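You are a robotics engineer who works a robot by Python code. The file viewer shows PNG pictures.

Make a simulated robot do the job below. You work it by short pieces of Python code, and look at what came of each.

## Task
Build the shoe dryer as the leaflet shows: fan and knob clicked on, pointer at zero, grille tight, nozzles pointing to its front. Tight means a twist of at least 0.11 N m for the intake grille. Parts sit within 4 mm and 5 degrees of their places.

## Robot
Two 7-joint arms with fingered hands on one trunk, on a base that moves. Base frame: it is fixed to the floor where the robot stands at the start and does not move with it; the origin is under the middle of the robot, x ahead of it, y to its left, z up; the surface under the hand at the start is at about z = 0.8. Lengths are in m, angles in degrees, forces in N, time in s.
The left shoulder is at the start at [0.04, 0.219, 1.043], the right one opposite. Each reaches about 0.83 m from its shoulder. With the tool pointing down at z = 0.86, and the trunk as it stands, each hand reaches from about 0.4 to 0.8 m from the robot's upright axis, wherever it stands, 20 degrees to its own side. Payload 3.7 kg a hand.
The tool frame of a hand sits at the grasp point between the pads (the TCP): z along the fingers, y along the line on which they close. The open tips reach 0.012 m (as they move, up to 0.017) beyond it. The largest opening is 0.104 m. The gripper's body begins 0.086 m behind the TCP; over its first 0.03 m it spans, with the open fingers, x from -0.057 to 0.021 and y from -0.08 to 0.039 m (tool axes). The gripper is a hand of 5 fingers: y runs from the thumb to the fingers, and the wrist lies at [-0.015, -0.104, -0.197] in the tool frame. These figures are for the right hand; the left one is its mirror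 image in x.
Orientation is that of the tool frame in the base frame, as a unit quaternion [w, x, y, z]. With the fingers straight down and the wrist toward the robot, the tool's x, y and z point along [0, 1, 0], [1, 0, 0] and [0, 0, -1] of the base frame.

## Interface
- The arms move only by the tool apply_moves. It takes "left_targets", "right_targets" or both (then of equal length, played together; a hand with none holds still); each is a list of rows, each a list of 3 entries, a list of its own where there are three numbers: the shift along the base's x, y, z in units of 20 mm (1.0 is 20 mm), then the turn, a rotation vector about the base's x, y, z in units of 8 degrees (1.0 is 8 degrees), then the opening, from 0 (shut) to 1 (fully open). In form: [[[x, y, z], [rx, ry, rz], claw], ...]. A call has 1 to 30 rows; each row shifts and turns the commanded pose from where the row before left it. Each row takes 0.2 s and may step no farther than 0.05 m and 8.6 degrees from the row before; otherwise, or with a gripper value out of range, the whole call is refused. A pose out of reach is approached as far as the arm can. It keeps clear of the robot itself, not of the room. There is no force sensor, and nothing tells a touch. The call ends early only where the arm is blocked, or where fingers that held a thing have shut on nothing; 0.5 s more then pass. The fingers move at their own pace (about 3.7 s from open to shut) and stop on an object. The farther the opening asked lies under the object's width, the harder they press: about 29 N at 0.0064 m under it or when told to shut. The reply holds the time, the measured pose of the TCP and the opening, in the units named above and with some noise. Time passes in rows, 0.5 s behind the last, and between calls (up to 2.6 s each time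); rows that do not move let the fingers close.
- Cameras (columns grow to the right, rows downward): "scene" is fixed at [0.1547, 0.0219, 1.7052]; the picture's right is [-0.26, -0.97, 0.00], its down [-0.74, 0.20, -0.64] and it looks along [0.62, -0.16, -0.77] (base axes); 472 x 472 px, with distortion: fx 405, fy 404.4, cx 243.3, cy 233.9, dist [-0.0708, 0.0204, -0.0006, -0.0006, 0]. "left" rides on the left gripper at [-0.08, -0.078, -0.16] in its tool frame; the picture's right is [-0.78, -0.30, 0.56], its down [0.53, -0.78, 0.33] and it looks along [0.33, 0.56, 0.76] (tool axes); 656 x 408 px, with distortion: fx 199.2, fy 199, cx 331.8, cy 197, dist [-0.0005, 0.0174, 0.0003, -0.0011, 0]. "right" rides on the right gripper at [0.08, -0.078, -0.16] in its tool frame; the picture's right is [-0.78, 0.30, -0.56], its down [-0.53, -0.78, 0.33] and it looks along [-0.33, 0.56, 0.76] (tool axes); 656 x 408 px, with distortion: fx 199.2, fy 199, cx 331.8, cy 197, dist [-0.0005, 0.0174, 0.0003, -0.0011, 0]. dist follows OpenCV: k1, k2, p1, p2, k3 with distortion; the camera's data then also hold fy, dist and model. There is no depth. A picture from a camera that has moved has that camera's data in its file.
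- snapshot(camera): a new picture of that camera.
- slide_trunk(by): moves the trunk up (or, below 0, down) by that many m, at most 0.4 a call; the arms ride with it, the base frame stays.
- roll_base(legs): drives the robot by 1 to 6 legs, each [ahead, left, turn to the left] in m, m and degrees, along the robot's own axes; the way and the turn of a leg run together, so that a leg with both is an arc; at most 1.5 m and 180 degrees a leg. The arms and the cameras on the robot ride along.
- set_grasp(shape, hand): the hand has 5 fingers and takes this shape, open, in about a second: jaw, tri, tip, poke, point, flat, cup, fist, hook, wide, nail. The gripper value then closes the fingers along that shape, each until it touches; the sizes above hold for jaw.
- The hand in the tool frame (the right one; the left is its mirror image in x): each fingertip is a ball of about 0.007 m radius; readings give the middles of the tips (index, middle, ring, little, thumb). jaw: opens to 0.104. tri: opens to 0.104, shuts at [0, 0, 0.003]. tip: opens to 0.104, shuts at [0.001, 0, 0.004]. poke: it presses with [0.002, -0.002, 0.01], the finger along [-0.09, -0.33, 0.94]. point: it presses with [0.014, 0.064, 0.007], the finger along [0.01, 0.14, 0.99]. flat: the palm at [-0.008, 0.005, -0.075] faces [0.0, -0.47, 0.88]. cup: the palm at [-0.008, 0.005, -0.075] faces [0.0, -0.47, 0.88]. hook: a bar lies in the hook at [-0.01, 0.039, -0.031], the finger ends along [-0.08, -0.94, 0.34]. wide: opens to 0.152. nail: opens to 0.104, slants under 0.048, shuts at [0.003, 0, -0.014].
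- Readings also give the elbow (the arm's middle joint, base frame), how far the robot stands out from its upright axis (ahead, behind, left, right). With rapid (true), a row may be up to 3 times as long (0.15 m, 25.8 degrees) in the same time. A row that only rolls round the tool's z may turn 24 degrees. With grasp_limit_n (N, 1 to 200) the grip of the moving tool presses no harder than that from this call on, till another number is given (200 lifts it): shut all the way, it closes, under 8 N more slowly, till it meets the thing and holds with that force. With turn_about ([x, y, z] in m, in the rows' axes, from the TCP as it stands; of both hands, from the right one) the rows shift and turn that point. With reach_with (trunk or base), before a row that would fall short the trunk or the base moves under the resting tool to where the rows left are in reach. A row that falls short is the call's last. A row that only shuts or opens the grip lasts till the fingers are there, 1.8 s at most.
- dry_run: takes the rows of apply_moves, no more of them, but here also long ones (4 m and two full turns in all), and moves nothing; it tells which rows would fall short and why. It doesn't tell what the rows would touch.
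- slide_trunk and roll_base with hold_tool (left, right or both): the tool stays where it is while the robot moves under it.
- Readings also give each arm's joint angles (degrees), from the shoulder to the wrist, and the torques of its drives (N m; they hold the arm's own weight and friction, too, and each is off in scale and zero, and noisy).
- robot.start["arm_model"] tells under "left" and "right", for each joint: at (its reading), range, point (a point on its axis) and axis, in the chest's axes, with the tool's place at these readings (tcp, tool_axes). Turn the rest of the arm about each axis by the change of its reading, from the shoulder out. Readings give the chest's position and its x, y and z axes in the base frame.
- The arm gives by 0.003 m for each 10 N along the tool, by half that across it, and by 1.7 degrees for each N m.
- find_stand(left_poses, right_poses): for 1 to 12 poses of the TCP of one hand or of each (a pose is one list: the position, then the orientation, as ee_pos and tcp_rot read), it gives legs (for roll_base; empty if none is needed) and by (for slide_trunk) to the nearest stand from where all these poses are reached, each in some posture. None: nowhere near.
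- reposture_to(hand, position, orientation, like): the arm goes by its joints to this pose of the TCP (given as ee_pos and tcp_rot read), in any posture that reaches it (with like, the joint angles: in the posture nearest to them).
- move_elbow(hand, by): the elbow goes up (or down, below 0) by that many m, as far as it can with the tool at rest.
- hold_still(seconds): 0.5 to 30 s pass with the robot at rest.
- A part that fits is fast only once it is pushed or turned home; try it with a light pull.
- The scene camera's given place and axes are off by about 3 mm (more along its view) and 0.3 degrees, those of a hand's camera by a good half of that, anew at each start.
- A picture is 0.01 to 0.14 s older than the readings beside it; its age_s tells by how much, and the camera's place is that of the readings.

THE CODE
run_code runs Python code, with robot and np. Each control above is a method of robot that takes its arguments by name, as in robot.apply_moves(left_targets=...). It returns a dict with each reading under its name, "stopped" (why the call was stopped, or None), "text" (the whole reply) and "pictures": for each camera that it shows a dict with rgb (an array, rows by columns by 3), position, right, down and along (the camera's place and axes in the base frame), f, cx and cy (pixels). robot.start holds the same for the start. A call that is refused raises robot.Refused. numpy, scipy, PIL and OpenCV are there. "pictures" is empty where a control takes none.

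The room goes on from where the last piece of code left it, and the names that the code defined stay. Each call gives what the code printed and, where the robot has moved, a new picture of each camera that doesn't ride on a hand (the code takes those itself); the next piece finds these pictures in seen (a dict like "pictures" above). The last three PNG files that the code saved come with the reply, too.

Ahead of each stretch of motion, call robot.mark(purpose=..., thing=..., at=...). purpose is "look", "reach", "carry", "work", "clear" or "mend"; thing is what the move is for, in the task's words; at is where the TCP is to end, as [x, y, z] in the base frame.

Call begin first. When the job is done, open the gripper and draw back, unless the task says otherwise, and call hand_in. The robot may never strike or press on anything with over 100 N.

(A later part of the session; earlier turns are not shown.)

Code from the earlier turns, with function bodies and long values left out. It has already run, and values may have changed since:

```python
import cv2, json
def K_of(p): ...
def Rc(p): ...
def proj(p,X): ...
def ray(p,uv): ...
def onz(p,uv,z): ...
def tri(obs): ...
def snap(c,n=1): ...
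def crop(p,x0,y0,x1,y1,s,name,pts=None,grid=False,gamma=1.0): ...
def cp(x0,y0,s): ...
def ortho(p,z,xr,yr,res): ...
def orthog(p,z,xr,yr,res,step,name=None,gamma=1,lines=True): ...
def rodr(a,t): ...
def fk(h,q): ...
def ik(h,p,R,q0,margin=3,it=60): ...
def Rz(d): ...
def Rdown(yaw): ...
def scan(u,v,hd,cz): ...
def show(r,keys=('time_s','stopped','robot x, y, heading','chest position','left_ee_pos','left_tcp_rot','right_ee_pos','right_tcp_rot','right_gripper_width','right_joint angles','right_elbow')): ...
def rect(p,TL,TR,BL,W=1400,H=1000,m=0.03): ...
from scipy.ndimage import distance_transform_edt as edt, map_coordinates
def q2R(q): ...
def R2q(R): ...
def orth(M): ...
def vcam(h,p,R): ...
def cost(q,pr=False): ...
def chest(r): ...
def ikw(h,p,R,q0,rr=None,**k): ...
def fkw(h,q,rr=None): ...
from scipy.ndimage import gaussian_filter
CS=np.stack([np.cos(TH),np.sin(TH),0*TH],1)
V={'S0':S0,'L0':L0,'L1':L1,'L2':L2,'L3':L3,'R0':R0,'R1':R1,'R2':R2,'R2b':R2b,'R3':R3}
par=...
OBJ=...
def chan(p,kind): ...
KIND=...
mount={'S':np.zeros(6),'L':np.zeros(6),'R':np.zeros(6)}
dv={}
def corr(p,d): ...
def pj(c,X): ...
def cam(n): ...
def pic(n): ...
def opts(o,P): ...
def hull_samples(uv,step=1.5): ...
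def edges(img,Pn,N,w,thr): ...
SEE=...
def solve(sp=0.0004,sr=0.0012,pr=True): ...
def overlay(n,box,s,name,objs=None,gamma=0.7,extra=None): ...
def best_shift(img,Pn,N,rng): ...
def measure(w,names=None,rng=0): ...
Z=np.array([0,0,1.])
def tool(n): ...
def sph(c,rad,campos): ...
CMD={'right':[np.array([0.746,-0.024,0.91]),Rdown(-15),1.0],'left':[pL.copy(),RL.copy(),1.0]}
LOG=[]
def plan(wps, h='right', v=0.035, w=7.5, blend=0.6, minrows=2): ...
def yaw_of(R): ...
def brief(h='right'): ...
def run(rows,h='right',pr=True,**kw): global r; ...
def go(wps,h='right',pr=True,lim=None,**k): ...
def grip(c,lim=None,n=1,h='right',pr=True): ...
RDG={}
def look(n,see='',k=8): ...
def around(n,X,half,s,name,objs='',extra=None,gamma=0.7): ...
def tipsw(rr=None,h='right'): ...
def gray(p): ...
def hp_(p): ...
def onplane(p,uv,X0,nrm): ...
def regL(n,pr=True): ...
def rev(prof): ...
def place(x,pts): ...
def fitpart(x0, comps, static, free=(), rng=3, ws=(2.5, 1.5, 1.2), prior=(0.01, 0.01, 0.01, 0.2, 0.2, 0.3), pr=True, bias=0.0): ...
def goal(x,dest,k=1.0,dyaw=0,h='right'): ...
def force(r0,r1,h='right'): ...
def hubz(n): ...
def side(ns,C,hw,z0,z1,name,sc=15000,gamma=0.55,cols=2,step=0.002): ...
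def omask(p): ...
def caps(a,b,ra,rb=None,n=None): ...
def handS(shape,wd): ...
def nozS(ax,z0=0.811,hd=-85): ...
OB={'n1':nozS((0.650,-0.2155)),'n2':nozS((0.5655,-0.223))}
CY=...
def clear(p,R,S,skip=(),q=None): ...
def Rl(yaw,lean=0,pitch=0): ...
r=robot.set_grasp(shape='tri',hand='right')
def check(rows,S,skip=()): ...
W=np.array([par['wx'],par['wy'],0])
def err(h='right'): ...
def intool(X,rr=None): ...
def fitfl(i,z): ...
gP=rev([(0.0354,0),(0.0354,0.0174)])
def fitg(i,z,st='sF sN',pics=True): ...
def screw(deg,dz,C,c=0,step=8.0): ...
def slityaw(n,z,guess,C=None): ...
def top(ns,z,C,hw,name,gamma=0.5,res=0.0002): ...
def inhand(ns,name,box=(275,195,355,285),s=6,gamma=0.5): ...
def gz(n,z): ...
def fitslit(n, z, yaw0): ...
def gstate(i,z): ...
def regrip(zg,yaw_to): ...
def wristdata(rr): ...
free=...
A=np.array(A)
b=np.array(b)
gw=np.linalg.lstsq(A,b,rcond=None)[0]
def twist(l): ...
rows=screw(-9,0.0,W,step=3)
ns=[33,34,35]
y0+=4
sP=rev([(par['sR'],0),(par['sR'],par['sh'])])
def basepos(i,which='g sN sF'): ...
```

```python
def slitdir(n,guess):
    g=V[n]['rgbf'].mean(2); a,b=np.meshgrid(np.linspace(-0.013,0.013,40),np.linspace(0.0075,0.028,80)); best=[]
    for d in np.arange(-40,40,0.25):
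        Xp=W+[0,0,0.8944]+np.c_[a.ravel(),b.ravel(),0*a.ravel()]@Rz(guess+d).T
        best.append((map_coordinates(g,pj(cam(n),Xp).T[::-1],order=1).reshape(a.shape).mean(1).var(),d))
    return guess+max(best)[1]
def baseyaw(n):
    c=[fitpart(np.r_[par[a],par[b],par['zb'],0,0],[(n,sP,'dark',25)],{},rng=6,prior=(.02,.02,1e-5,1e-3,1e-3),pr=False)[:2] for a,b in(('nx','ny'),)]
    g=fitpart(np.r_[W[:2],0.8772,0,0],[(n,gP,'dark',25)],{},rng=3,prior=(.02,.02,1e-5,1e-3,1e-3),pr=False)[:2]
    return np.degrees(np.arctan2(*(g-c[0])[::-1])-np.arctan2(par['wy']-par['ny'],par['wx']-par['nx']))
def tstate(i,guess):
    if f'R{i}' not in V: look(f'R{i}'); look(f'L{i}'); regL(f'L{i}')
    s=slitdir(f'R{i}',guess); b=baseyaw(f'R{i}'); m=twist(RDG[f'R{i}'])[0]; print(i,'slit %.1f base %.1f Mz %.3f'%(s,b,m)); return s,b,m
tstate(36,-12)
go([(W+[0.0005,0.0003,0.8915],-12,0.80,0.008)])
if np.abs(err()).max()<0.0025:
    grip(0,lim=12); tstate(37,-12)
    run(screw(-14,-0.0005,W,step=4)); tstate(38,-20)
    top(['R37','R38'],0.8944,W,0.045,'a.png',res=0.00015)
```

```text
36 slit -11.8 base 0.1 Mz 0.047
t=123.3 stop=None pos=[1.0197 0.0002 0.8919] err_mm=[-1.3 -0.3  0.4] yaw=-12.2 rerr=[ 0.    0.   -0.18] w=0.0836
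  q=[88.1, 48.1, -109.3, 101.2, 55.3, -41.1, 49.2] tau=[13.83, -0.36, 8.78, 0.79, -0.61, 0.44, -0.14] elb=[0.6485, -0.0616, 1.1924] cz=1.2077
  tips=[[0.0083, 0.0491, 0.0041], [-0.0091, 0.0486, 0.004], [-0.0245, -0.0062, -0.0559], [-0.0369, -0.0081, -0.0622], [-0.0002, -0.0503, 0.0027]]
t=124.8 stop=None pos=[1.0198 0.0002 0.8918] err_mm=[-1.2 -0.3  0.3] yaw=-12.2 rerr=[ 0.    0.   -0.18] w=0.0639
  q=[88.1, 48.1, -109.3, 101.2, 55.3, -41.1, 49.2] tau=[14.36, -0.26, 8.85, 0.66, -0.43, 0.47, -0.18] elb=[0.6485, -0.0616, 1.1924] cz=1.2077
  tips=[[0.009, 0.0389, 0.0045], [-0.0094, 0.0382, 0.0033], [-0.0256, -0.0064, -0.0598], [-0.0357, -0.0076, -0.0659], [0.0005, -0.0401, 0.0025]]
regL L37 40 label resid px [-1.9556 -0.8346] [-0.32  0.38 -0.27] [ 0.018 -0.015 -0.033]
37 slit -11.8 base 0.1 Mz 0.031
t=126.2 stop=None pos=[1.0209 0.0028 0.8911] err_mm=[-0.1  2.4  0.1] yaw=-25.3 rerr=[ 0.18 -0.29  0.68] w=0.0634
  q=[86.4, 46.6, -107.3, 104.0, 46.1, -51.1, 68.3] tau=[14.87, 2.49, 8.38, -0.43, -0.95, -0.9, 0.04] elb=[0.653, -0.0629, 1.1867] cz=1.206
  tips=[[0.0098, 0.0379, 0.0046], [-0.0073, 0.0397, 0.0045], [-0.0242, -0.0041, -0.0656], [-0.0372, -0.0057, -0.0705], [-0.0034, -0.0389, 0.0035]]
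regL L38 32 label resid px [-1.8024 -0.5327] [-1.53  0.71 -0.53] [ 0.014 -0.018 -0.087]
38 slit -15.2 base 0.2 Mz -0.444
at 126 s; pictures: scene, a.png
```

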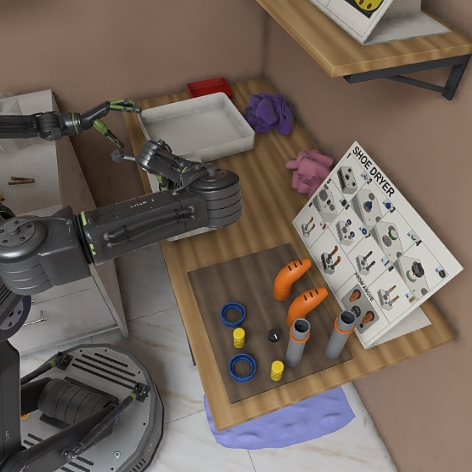

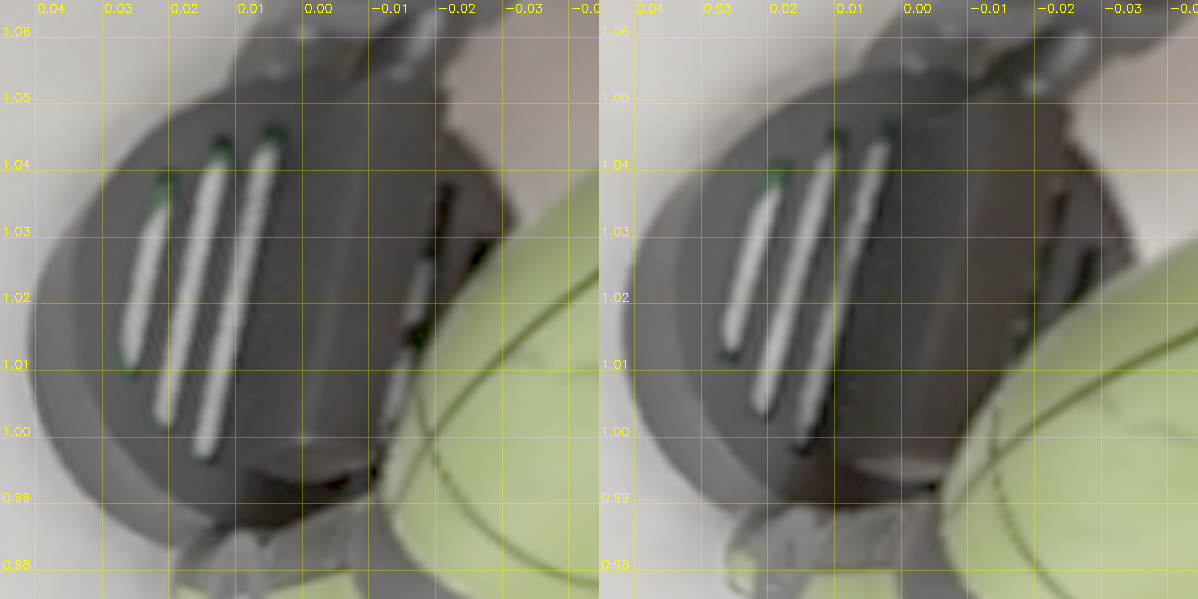

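```python
robot.mark(purpose='clear',thing='intake grille',at=[W[0],W[1],0.935])
run([[[0,0,0],[0,0,0.6],0.82],[[0,0,0],[0,0,0],0.82]],pr=False)
go([(W+[0,0,0.935],None,0.82,0.02)]); tstate(39,-15); o=basepos(39)
SH=np.array([0.932,0.009,0])
top(['R13','R28','R39'],par['zb'],SH,0.04,'a.png',gamma=1,res=0.00016)
KP=np.array([par['kx'],par['ky'],0])
top(['L0','L1','R2','R4'],0.8283,KP,0.022,'b.png',gamma=0.7,res=0.00012)
CY['t1']=(0.475,-0.1855,0.021,0.979); CY['t2']=(0.469,-0.2818,0.021,0.979)
for k in('y1','y2','r1','r2'): CY[k]=(par[k+'x'],par[k+'y'])+CY[k][2:]
for ln in(0,8): print(ln,[(y,)+clear(KP+[0,0,0.826],Rl(y,ln),handS('tri',0.044),('k',)) for y in range(-210,111,15)])
```

```text
t=129.2 stop=None pos=[1.0199 0.0007 0.9346] err_mm=[-0.6  0.5 -0.4] yaw=-21.2 rerr=[ 0.03 -0.25  0.01] w=0.0882
  q=[91.4, 48.8, -105.7, 105.8, 54.3, -51.7, 59.1] tau=[13.61, -0.46, 8.67, 0.48, -0.81, 0.38, -0.2] elb=[0.6446, -0.0665, 1.2096] cz=1.2065
  tips=[[0.0092, 0.0499, 0.004], [-0.0078, 0.0498, 0.0034], [-0.0253, -0.0067, -0.0567], [-0.0371, -0.0078, -0.0629], [-0.0006, -0.0501, 0.0024]]
regL L39 20 label resid px [-2.236  -1.0834] [-0.14  0.88 -0.38] [ 0.039 -0.038 -0.059]
39 slit -15.5 base 0.0 Mz 0.048
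g [ 0.66 -1.6   0.42]
sN [ 0.23 -2.84 -1.28]
sF [-1.11 -0.32 -0.89]
0 [(-210, 'n2', 6), (-195, 't1', 9), (-180, 't1', 2), (-165, 't1', 1), (-150, 't1', 1), (-135, 't1', 1), (-120, 't1', -6), (-105, 't1', -14), (-90, 't1', -15), (-75, 't1', -10), (-60, 't1', -10), (-45, 't1', -14), (-30, 't1', -23), (-15, 't1', -31), (0, 't1', -22), (15, 't1', -23), (30, 't1', -27), (45, 't1', -16), (60, 't2', -10), (75, 't2', 1), (90, 't2', 0), (105, 't2', -9)]
8 [(-210, 'n2', 1), (-195, 't1', 3), (-180, 't1', 0), (-165, 't1', 1), (-150, 't1', 1), (-135, 't1', 4), (-120, 't1', -5), (-105, 't1', -9), (-90, 't1', -4), (-75, 'n2', -1), (-60, 'n2', -1), (-45, 't1', 1), (-30, 'n2', -6), (-15, 't1', -17), (0, 't1', -27), (15, 't1', -24), (30, 't1', -23), (45, 't1', -28), (60, 't1', -18), (75, 't2', -10), (90, 't2', 1), (105, 't2', -22)]
at 129 s; pictures: scene, a.png, b.png
```

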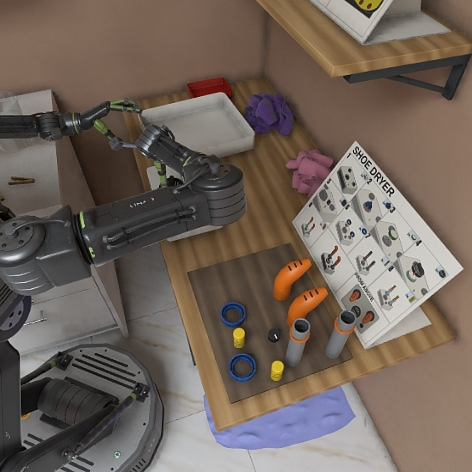

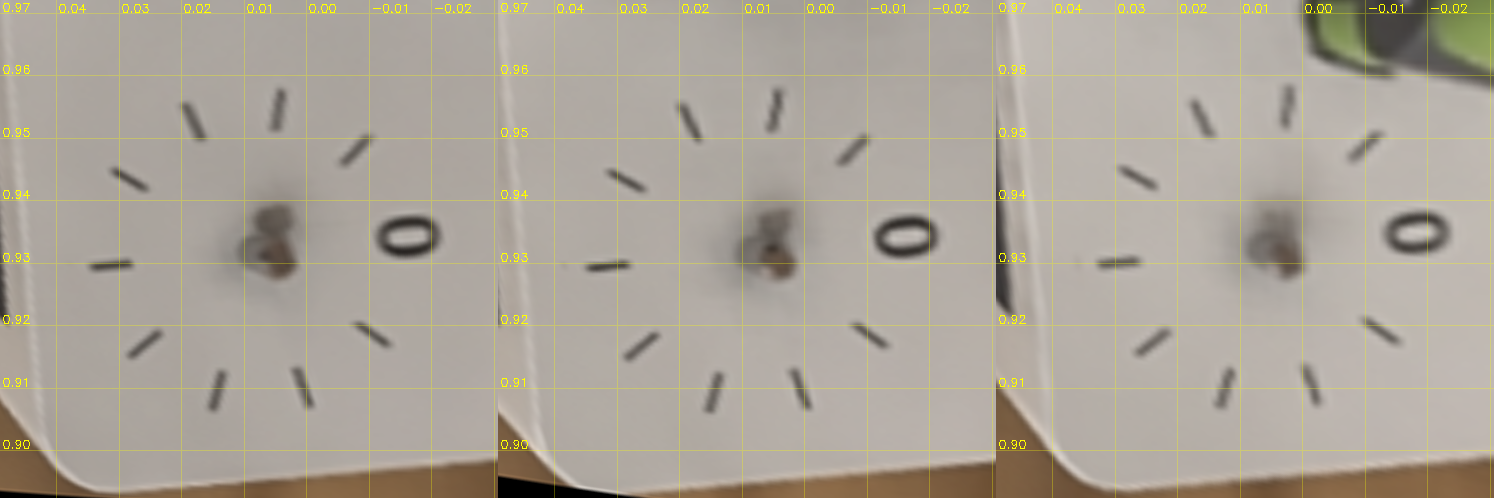

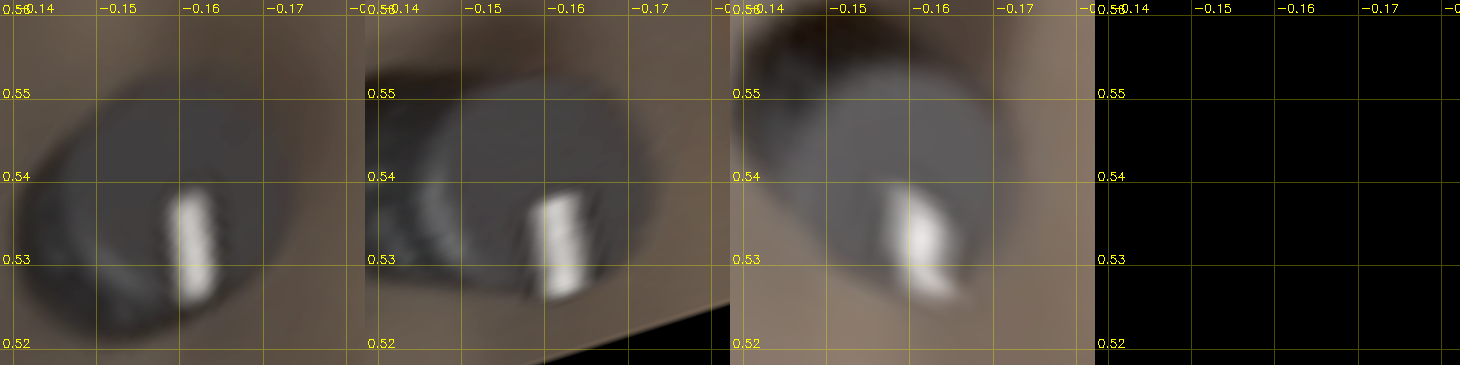

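```python
for sh,lns in(('tri',(0,8,15)),('tip',(-20,0,15,22,30))):
    S=handS(sh,0.042)
    for ln in lns:
        for pt in(-12,0,12):
            res=[(clear(KP+[0,0,0.825],Rl(y,ln,pt),S,('k',)),y) for y in range(-190,91,10)]
            res.sort(key=lambda a:-a[0][1]); print(sh,ln,pt,res[:3])
print(Rl(0,0,12)@[0,0,-1])
```

```text
tri 0 -12 [(('t1', 11), -190), (('t1', 10), -160), (('t1', 9), -180)]
tri 0 0 [(('t2', 7), 80), (('t1', 6), -190), (('t1', 3), -180)]
tri 0 12 [(('t1', 5), 70), (('t1', 4), 80), (('t1', 4), 90)]
tri 8 -12 [(('t1', 10), -160), (('t1', 10), -140), (('t1', 9), -150)]
tri 8 0 [(('t1', 3), -190), (('t1', 3), -160), (('t1', 3), -140)]
tri 8 12 [(('t1', -3), 90), (('n2', -5), -70), (('t1', -6), -160)]
tri 15 -12 [(('t1', 11), -140), (('t1', 10), -160), (('t1', 10), -150)]
tri 15 0 [(('t1', 5), -140), (('t1', 3), -150), (('n2', 3), -50)]
tri 15 12 [(('t1', -3), 0), (('n2', -4), -50), (('t1', -6), -160)]
tip -20 -12 [(('y1', 9), -160), (('t1', 9), -150), (('t1', 8), -140)]
tip -20 0 [(('t1', 7), -170), (('y1', 6), -180), (('y1', 4), -190)]
tip -20 12 [(('y1', 6), -190), (('t1', 6), -180), (('n2', 5), 50)]
tip 0 -12 [(('t1', 14), -190), (('t1', 13), -140), (('t1', 11), -180)]
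tip 0 0 [(('t1', 9), -190), (('t2', 7), 80), (('t1', 6), -140)]
tip 0 12 [(('t1', 5), 70), (('t1', 4), 80), (('t1', 4), 90)]
tip 15 -12 [(('n2', 13), -150), (('t1', 12), -160), (('n2', 12), -140)]
tip 15 0 [(('t1', 9), -150), (('t1', 6), -140), (('n2', 6), -60)]
tip 15 12 [(('n2', 0), -60), (('n2', -2), -50), (('t1', -3), 0)]
tip 22 -12 [(('y1', 11), -50), (('n2', 11), -40), (('n2', 8), -30)]
tip 22 0 [(('n2', 7), -60), (('n2', 6), -50), (('n2', 4), -150)]
tip 22 12 [(('n2', 6), 0), (('t1', 4), 10), (('n2', 1), -60)]
tip 30 -12 [(('n2', 14), -20), (('n2', 13), -30), (('t1', 13), -10)]
tip 30 0 [(('n2', 11), -10), (('t1', 11), 0), (('n2', 7), -60)]
tip 30 12 [(('n2', 13), 0), (('t1', 11), 10), (('t1', 7), 20)]
[0.2079 0.     0.9781]
at 129 s; pictures: none, as the robot has not moved
```

```python
par.update(t1x=0.475,t1y=-0.1855,t2x=0.469,t2y=-0.2818,tR=0.0165,th=0.167,tr=0.0135,tfR=0.0205,tf0=0.14,tf1=0.145,n1x=0.6485,n1y=-0.215,n2x=0.564,n2y=-0.2225,nR=0.02)
KIND.update(t1in='dark',t2in='dark',t1f='orange',t2f='orange',t1='grey',t2='grey')
for t in('t1','t2'):
    OBJ[t+'in']=(t+'x',t+'y',[('tr',('zm','th'))]); OBJ[t+'f']=(t+'x',t+'y',[('tfR',('zm','tf0')),('tfR',('zm','tf1'))]); OBJ[t]=(t+'x',t+'y',[('tR',('zm',)),('tR',('zm','th'))])
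for n in('S0','R0'): SEE[n]+=' t1in t2in t1f t2f t1 t2'
SEE['L0']+=' t1f t1'; SEE['R1']+=' t1 t1f'; SEE['R26']='sN sF'; SEE['R24']='sN sF r1 g'; SEE['R17']='g'
for w in(2.5,1.5,1.5): measure(w); solve(pr=False)
print({k:round(float(v),4) for k,v in par.items()}); print(mount['R'],dv['R26'])
overlay('R0',(190,140,310,240),8,'a.png','t1in t2in t1f t2f t1 t2'); overlay('L0',(480,40,656,220),5,'b.png','t1f t1 k')
W=np.array([par['wx'],par['wy'],0]); KP=np.array([par['kx'],par['ky'],0])
for t in('t1','t2'):
    CY[t]=(par[t+'x'],par[t+'y'],0.017,0.979); OB[t+'f']=np.c_[np.array([par[t+'x'],par[t+'y'],par['zm']+0.5*(par['tf0']+par['tf1'])])+0.018*CS[::3],np.full(32,0.003)]
for sh,lns in(('tri',(0,8,15)),('tip',(0,15,30,36,42))):
    S=handS(sh,0.039)
    for ln in lns:
        for pt in(-7,0):
            res=[(clear(KP+[0,0,0.825],Rl(y,ln,pt),S,('k',)),y) for y in range(-180,91,10)]
            res.sort(key=lambda a:-a[0][1]); print(sh,ln,pt,res[:4])
```

```text
{'zm': 0.811, 'zb': 0.8763, 'wx': 1.0208, 'wy': -0.0003, 'wR': 0.0311, 'wh': 0.006, 'wr': 0.022, 'nx': 0.9494, 'ny': -0.0769, 'fx': 1.1047, 'fy': -0.0632, 'sR': 0.0205, 'sh': 0.0089, 'fanx': 0.7335, 'fany': -0.028, 'fanR': 0.0235, 'fanh': 0.0102, 'hubR': 0.0071, 'hubh': 0.0292, 'r1x': 0.6169, 'r1y': -0.0805, 'r2x': 0.4835, 'r2y': -0.0689, 'rR': 0.0297, 'rh': 0.0171, 'y1x': 0.5457, 'y1y': -0.0776, 'y2x': 0.4501, 'y2y': -0.1377, 'yR': 0.0126, 'yh': 0.0538, 'flx': 0.7237, 'fly': -0.2251, 'flR': 0.0281, 'flh': 0.0142, 'gx': 0.7315, 'gy': -0.1094, 'gR': 0.0354, 'gh': 0.0176, 'kx': 0.5398, 'ky': -0.161, 'kR': 0.0141, 'kh': 0.0164, 't1x': 0.4761, 't1y': -0.1862, 't2x': 0.4694, 't2y': -0.282, 'tR': 0.0168, 'th': 0.168, 'flr': 0.0254, 'tr': 0.0137, 'tfR': 0.0209, 'tf0': 0.1403, 'tf1': 0.1341, 'n1x': 0.6485, 'n1y': -0.215, 'n2x':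 0.564, 'n2y': -0.2225, 'nR': 0.02}
[ 0.0019 -0.0021 -0.0013 -0.0027 -0.0029  0.0004] [-0.0001 -0.      0.0006  0.0007 -0.0001  0.0002]
tri 0 -7 [(('t1', 10), -180), (('t1', 10), -160), (('t1', 9), -170), (('t1', 9), -150)]
tri 0 0 [(('t1', 7), -180), (('n2', 7), 80), (('t1', 6), -160), (('t1', 5), -170)]
tri 8 -7 [(('t1', 11), -160), (('t1', 10), -150), (('t1', 10), -140), (('t1', 9), -170)]
tri 8 0 [(('t1', 7), -160), (('t1', 7), -140), (('t1', 6), -150), (('t1', 5), -170)]
tri 15 -7 [(('t1', 11), -150), (('t1', 10), -160), (('n2', 10), -140), (('n2', 8), -130)]
tri 15 0 [(('t1', 9), -140), (('t1', 6), -160), (('t1', 6), -150), (('t1', 5), -170)]
tip 0 -7 [(('t1', 13), -140), (('t1', 12), -180), (('t1', 12), -150), (('t1', 10), -170)]
tip 0 0 [(('t1', 9), -140), (('t1', 8), -180), (('t1', 8), -150), (('n2', 7), 80)]
tip 15 -7 [(('n2', 13), -150), (('n1', 11), -160), (('n2', 10), -140), (('t1', 10), -60)]
tip 15 0 [(('t1', 12), -150), (('n2', 9), -140), (('t1', 8), -160), (('n2', 6), -60)]
tip 30 -7 [(('n2', 13), -10), (('t1f', 11), 0), (('n2', 10), -20), (('n2', 9), -40)]
tip 30 0 [(('t1', 15), 0), (('n2', 11), -10), (('t1f', 9), 10), (('n2', 7), -60)]
tip 36 -7 [(('y1', 16), -10), (('t1', 14), 0), (('y1', 13), -20), (('t1', 9), 10)]
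tip 36 0 [(('n2', 16), -10), (('y1', 15), 0), (('y1', 12), -20), (('y1', 11), 10)]
tip 42 -7 [(('y1', 7), -70), (('y1', 7), -10), (('y1', 6), -20), (('n2', 5), -80)]
tip 42 0 [(('y1', 10), -10), (('y1', 7), -60), (('n2', 6), -70), (('y1', 6), 0)]
at 129 s; pictures: a.png, b.png
```

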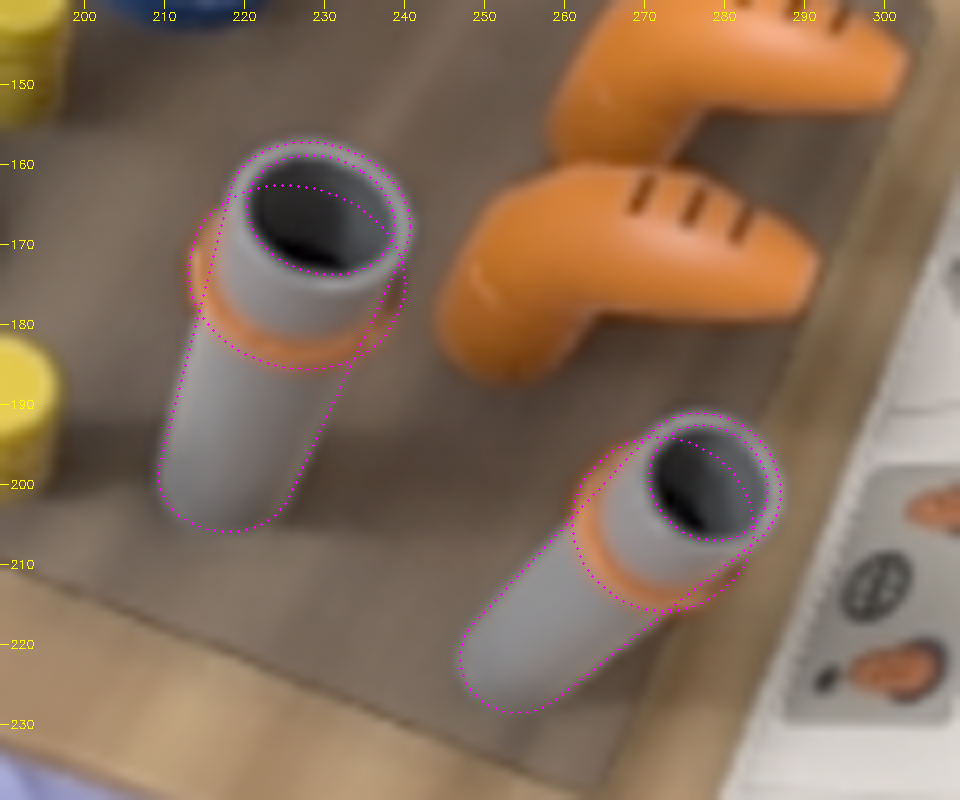

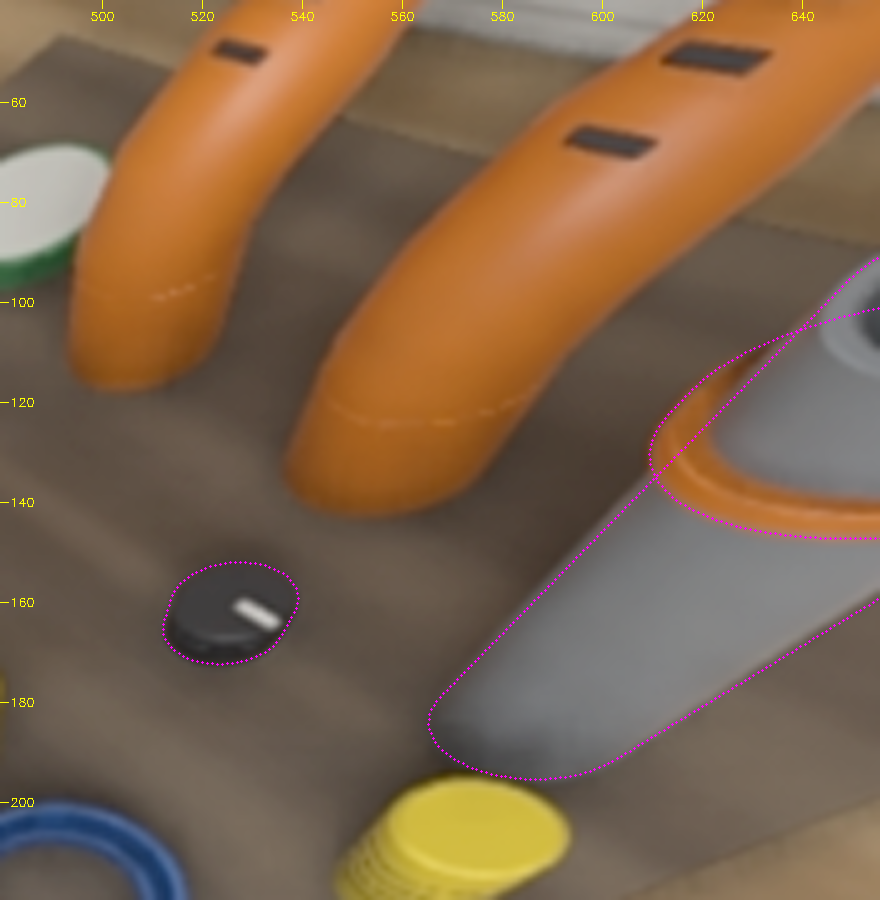

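```python
Rk=Rl(-143,9,-7); pg=KP+[0,0,0.8222]-Rk@np.array([0,0,0.0035]); print(pg)
rows=plan([([0.92,-0.02,0.965],Rl(-45,2,-1),0.39),([0.66,-0.10,0.95],Rl(-135,8,-6),0.39),(pg+[0.03,0.018,0.085],Rk,0.39,0.025),(pg+[0.010,0.006,0.03],Rk,0.39,0.014)])
CY['base']=(1.025,-0.03,0.14,0.886)
print(check(rows[:10],handS('tri',0.085),skip=('base',)))
cl=check(rows,handS('tri',0.042),skip=('base','k'))
d=robot.dry_run(right_targets=rows+[[[-0.5,-0.3,-1.5],[0,0,0],0.39]]); print(d['text'])
if cl>8 and d['text'].startswith('every row'):
    robot.mark(purpose='reach',thing='knob',at=pg.tolist())
    run(rows); look('R40'); look('S40')
    kP=rev([(0.014,0),(0.014,0.0165)]); kLine=np.array([[a,b,0.0172] for a in(0.001,0.014) for b in(-0.0017,0.0017)])
    overlay('R40',(200,100,456,330),4,'a.png','k t1 y2 y1 r2 r1',0.6)
    S=handS('tri',0.041); C=np.array(r['right_ee_pos'])+S[:,:3]@q2R(r['right_tcp_rot']).T
    around('S40',KP+[0,0,0.88],60,8,'b.png','k',[sph(c,s,cam('S40')[0])[::2] for c,s in zip(C[::2],S[::2,3])])
```

```text
[ 0.5405 -0.1612  0.8256]
clearance ('n1', 165) end ('n1', 165) rows 10 q [  94.   69. -107.  132.   49. -101.  114.] 0.0
165
clearance ('t1', 21) end ('t1', 21) rows 26 q [ 100.   91. -134.  110.   50.  -95.  134.] 0.0
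every row is in reach
right fingertips at the last pose, as now bent (base frame): [[0.505, -0.199, 0.827], [0.495, -0.186, 0.83], [0.541, -0.14, 0.884], [0.535, -0.131, 0.892], [0.578, -0.131, 0.817]]
t=135.1 stop=None pos=[ 0.5495 -0.1554  0.8567] err_mm=[-1.  -0.2  1.1] yaw=-142.0 rerr=[-0.17  0.06 -0.05] w=0.0414
  q=[81.3, 90.6, -115.2, 110.4, 50.5, -95.5, 134.9] tau=[5.12, 1.75, 6.19, 1.24, -0.67, -0.87, -0.17] elb=[0.4198, -0.0224, 1.1964] cz=1.2076
  tips=[[0.0095, 0.0274, 0.0042], [-0.0085, 0.0266, 0.0039], [-0.0254, -0.0067, -0.0548], [-0.0371, -0.0078, -0.0629], [-0.0003, -0.0278, 0.0032]]
b.png S40 box (215, 263, 335, 383) 8
at 135 s; pictures: scene, a.png, b.png
```

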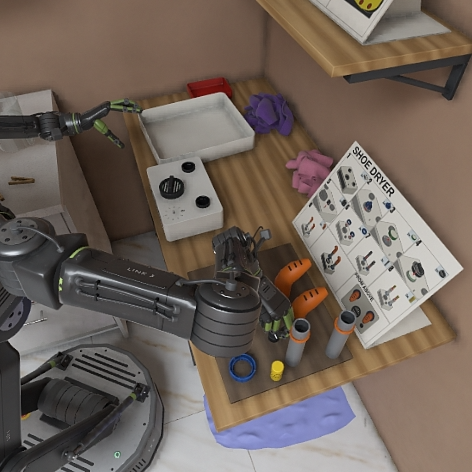

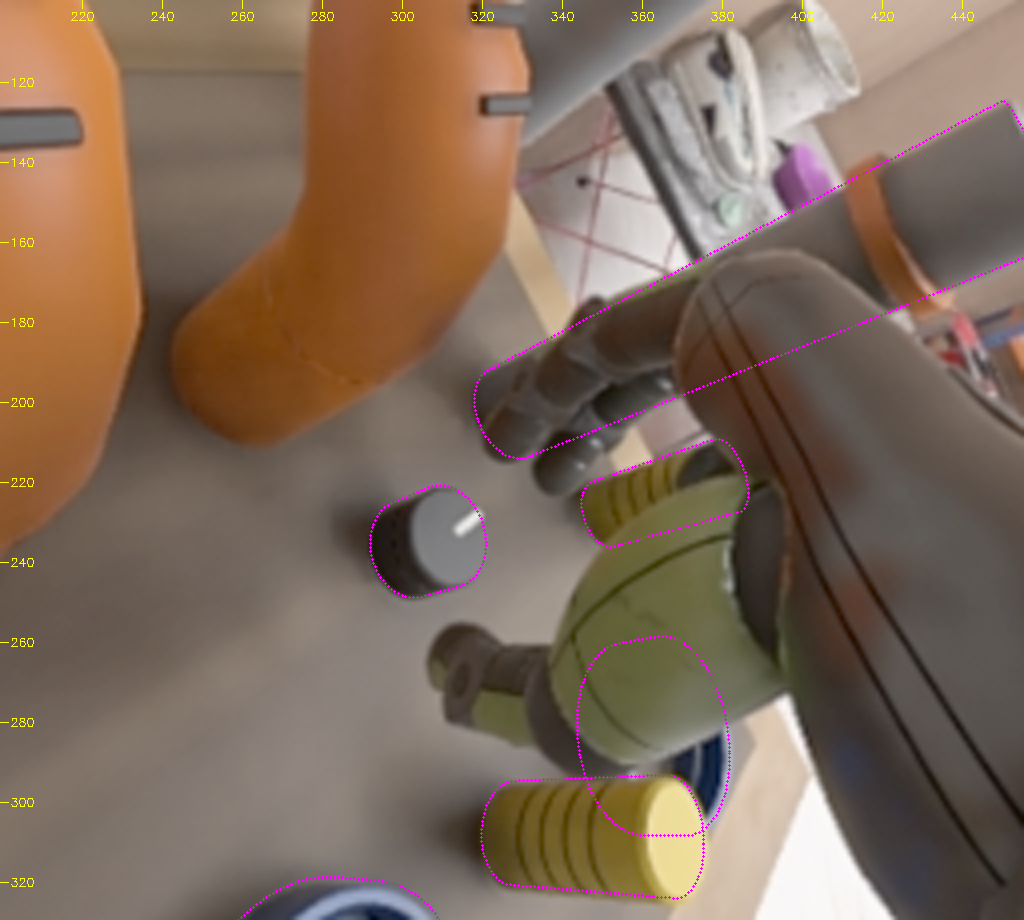

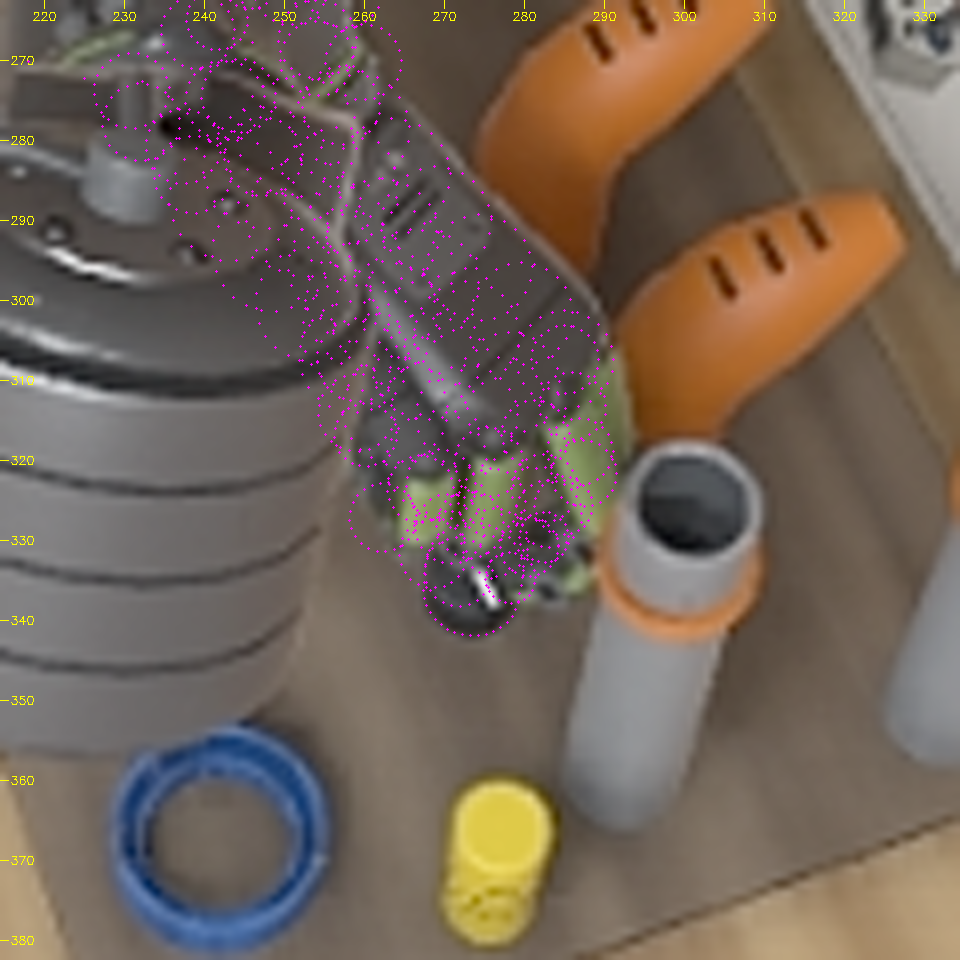

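```python
SEE['R40']='k y1 y2 r1'
for w in(2,1.5): measure(w,['R40']); solve(pr=False)
print({k:round(float(par[k]),4) for k in 'kx ky kR kh zm wx wy zb y1x y1y yR yh'.split()},mount['R'],dv['R40'])
W=np.array([par['wx'],par['wy'],0]); KP=np.array([par['kx'],par['ky'],0])
Rk=Rl(-143,7,-6); pg=KP+[0,0,par['zm']+0.0115]-Rk@np.array([0,-0.0008,0.0035])
rows=plan([(pg+[0.002,0.001,0.014],Rk,0.39,0.008),(pg,Rk,0.39,0.005)])
if check(rows,handS('tri',0.041),skip=('base','k'))>=6:
    run(rows); look('R41')
    x=fitpart(np.r_[KP+[0,0,par['zm']],0,0],[('R41',kP,'dark',5)],{'R41':'y1'},free=['R41'],rng=4,prior=(0.05,0.05,1e-4,1e-3,1e-3)); d=intool(x[:3]+[0,0,0.0115]); print(d)
    around('R41',KP+[0,0,0.82],40,10,'a.png','',[place(x,kP)],0.55)
    if np.abs(err()).max()<0.002 and np.abs(d[:2]).max()<0.003:
        grip(0,lim=14); look('R42'); around('R42',KP+[0,0,0.82],40,10,'b.png','t1',[place(x,kP)],0.55)
```

```text
{'kx': 0.5402, 'ky': -0.1609, 'kR': 0.014, 'kh': 0.0168, 'zm': 0.8113, 'wx': 1.021, 'wy': -0.0003, 'zb': 0.8765, 'y1x': 0.5461, 'y1y': -0.0776, 'yR': 0.0126, 'yh': 0.0542} [ 0.002  -0.0023 -0.0011 -0.0025 -0.003   0.0002] [-0.0001  0.      0.0006  0.0007 -0.0003  0.0002]
clearance ('t1', 9) end ('t1', 9) rows 7 q [  78.   89. -118.  107.   49.  -88.  138.] 0.0
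t=136.7 stop=None pos=[ 0.5389 -0.162   0.8279] err_mm=[-1.2 -0.5  1.6] yaw=-142.1 rerr=[0.07 0.24 0.12] w=0.0408
  q=[78.0, 89.9, -117.3, 107.5, 48.8, -88.3, 137.6] tau=[4.46, 2.16, 5.47, 0.78, -0.62, -0.89, -0.15] elb=[0.4235, -0.0213, 1.1954] cz=1.2076
  tips=[[0.0095, 0.0274, 0.0042], [-0.0085, 0.0266, 0.0039], [-0.0254, -0.0067, -0.0548], [-0.0371, -0.0078, -0.0629], [-0.0003, -0.0278, 0.0032]]
part [ 0.5398 -0.1604  0.8113] tilt [0. 0.] [(80, 0.31), (183, 0.2)]
[-0.0001 -0.0023  0.005 ]
a.png R41 box (280, 198, 360, 278) 10
t=138.6 stop=None pos=[ 0.539  -0.1622  0.8277] err_mm=[-1.1 -0.7  1.4] yaw=-142.3 rerr=[ 0.16  0.19 -0.04] w=0.0217
  q=[78.0, 89.8, -117.3, 107.4, 48.9, -88.3, 137.6] tau=[4.88, 2.15, 5.67, 1.06, -0.62, -0.8, -0.16] elb=[0.4235, -0.0213, 1.1954] cz=1.2076
  tips=[[0.0077, 0.016, 0.0046], [-0.0084, 0.0148, 0.004], [-0.0251, -0.0074, -0.06], [-0.0369, -0.0067, -0.0662], [0.0005, -0.0215, 0.0028]]
b.png R42 box (280, 199, 360, 279) 10
at 139 s; pictures: scene, a.png, b.png
```

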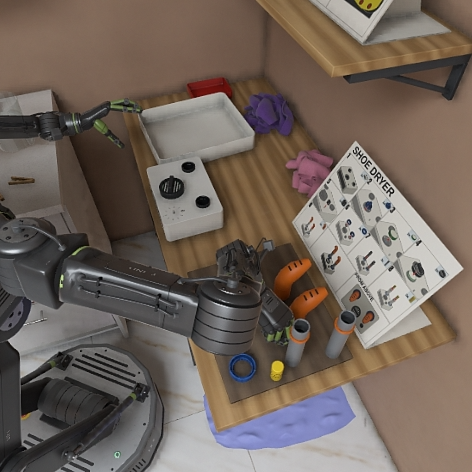

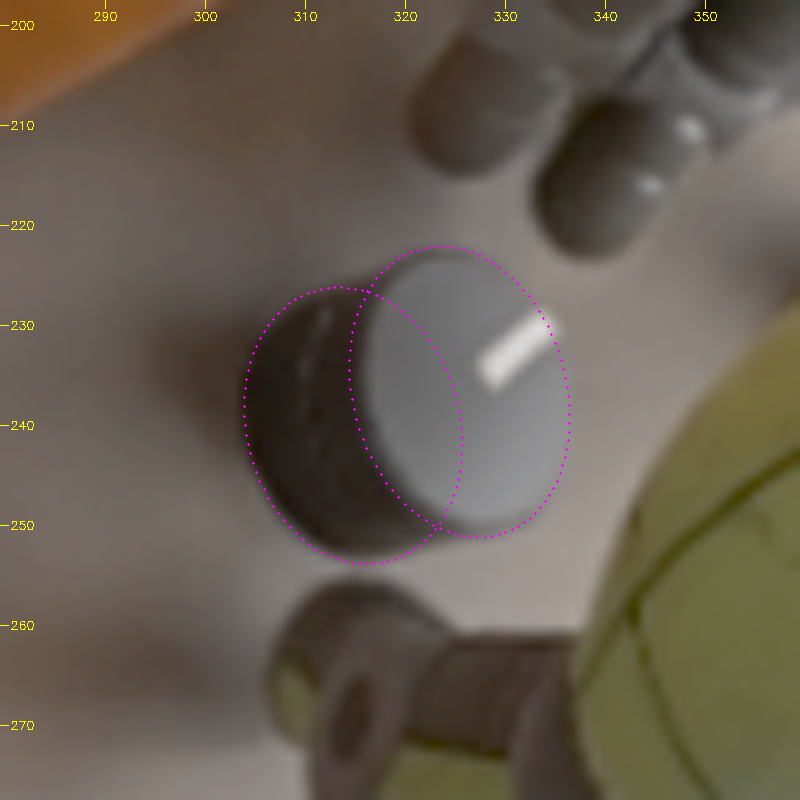

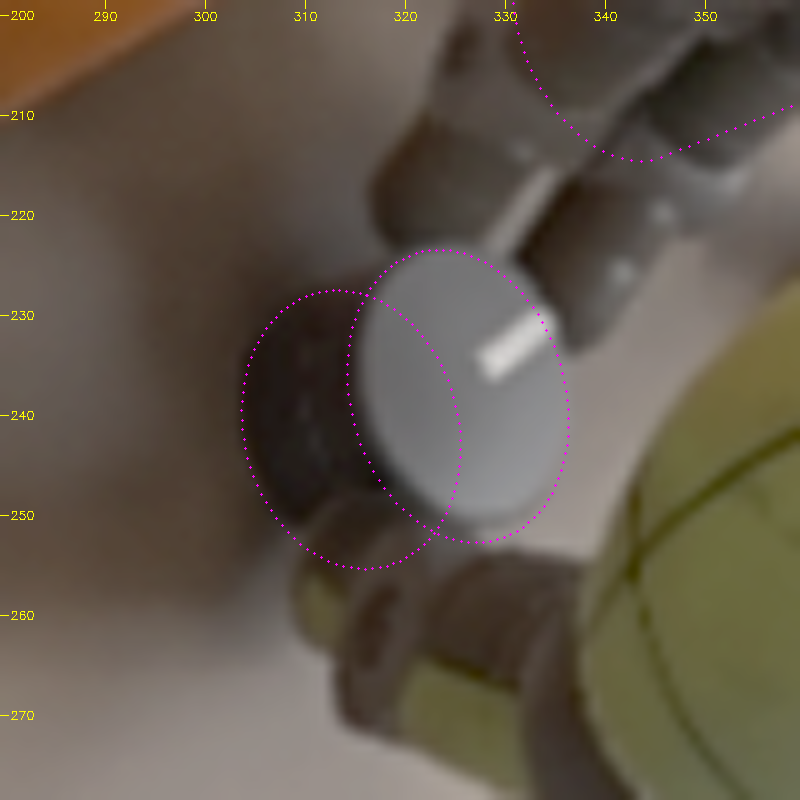

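```python
from scipy.optimize import minimize
def tickpts(c,th,ks=range(1,10),rs=np.linspace(0.0212,0.0262,6)):
    return np.array([[c[0]+q*np.cos(np.radians(th+36*k)),c[1]+q*np.sin(np.radians(th+36*k)),par['zb']] for k in ks for q in rs])
def ridge(n):
    p=V[n]
    if '_ridge' not in p:
        g=np.log(p['rgbf'].mean(2)+10); p['_ridge']=gaussian_filter(np.clip(cv2.morphologyEx(g,cv2.MORPH_CLOSE,np.ones((5,5)))-g,0,0.8),0.6)
    return p['_ridge']
def fitdial(n,c,th=-85):
    f=lambda v:-map_coordinates(ridge(n),pj(cam(n),tickpts(c+v[:2]/1000,th+v[2])).T[::-1],order=3,prefilter=False).mean()
    v0=min(([a,b,0] for a in np.arange(-3,3.1,1) for b in np.arange(-3,3.1,1)),key=lambda v:f(np.array(v))); s=minimize(f,v0,method='Nelder-Mead',options=dict(initial_simplex=np.array(v0)+np.r_[np.zeros((1,3)),np.eye(3)*0.5]))
    return np.r_[c+s.x[:2]/1000,th+s.x[2],-s.fun]
old=np.array([fitdial(n,np.array([0.932,0.007])) for n in('R6','R8','R13','R20','R23','R26','R27')]); new=np.array([fitdial(n,np.array([0.932,0.007])) for n in('R36','R37','R38','R39')]); print(old,new,sep='\n')
def fit1(n,P_,c,kind='dark',thr=25,rng=3): return fitpart(np.r_[c,0,0],[(n,P_,kind,thr)],{},rng=rng,prior=(.02,.02,1e-5,1e-3,1e-3),pr=False)[:2]-c[:2]
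sP=rev([(par['sR'],0),(par['sR'],par['sh'])])
for n in('R36','R37','R38','R39'): print(n,fit1(n,sP,np.array([par['nx'],par['ny'],par['zb']]))*1000,fit1(n,gP,W+[0,0,0.8775])*1000)
SH=np.r_[new[:,:2].mean(0),0]; print(SH,new.mean(0)-old.mean(0))
xk=x.copy(); Rk2=Rz(90)@Rk; ph,_=goal(np.r_[xk[:3]-err(),0,0],SH+[0,0,0.893],dyaw=90)
robot.mark(purpose='carry',thing='knob',at=(ph-[0,0,0.015]).tolist())
rows=plan([(pg+[0.004,0.003,0.014],Rk,0,0.007),(pg+[0.03,0.018,0.06],Rk,0,0.02),([0.68,-0.09,0.935],Rz(10)@Rk,0),(ph+[-0.02,-0.005,0.025],Rk2,0),(ph,Rk2,0,0.014)])
if check(rows,handS('tri',0.024),skip=('base','k'))>=6:
    cpos=cam('L39')[0]; pl_=cpos+Rz(-7)@(CMD['left'][0]-cpos); n=len(rows)
    lrows=[[((pl_-CMD['left'][0])/0.02/6).tolist(),[0,0,-7/8/6],1.0] if n-10<=i<n-4 else [[0,0,0],[0,0,0],1.0] for i in range(n)]
    assert n<=30
    run(rows,left_targets=lrows); CMD['left']=[pl_,Rz(-7)@CMD['left'][1],1.0]; CY.pop('k')
    look('R43'); look('L43',k=12)
    overlay('L43',(330,100,656,408),4,'a.png','sN sF'); around('R43',SH+[0,0,0.89],55,9,'b.png','',[tickpts(SH,-85)])
```

```text
[[  0.9317   0.0087 -85.3541   0.2626]
 [  0.9319   0.0085 -85.2745   0.2888]
 [  0.9318   0.0088 -85.3952   0.2755]
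 [  0.932    0.0091 -85.4623   0.2765]
 [  0.932    0.009  -85.2829   0.2676]
 [  0.9321   0.0092 -84.8046   0.2231]
 [  0.932    0.0102 -84.9163   0.2439]]
[[  0.9313   0.008  -85.1732   0.2733]
 [  0.9306   0.0086 -85.2998   0.2884]
 [  0.9304   0.0076 -85.4169   0.2692]
 [  0.9324   0.007  -85.3659   0.2319]]
R36 [-0.3749 -1.3268] [ 0.175 -0.425]
R37 [-1.1103 -0.0492] [-1.3468  0.0313]
R38 [-1.0948 -1.6491] [-0.7741 -0.5756]
R39 [ 0.8296 -1.7316] [ 0.8307 -1.6126]
[0.9312 0.0078 0.    ] [-0.0008 -0.0013 -0.1011  0.0031]
clearance ('t1', 14) end ('t1', 228) rows 24 q [  88.   48. -111.  123.   34.  -86.  102.] 0.0
t=143.8 stop=None pos=[0.9339 0.007  0.9094] err_mm=[ 0.9  0.  -0. ] yaw=-52.3 rerr=[-0.08 -0.18 -0.01] w=0.0199
  q=[91.3, 47.3, -115.3, 123.8, 34.4, -84.7, 104.5] tau=[12.05, -0.45, 7.12, 1.28, -1.18, -0.34, -0.12] elb=[0.6493, -0.0652, 1.2038] cz=1.2068
  tips=[[0.0081, 0.0152, 0.0033], [-0.0084, 0.0146, 0.004], [-0.0253, -0.0046, -0.0648], [-0.0377, -0.0068, -0.07], [-0.0014, -0.0214, 0.0033]]
b.png R43 box (258, 187, 368, 297) 9
at 144 s; pictures: scene, a.png, b.png
```

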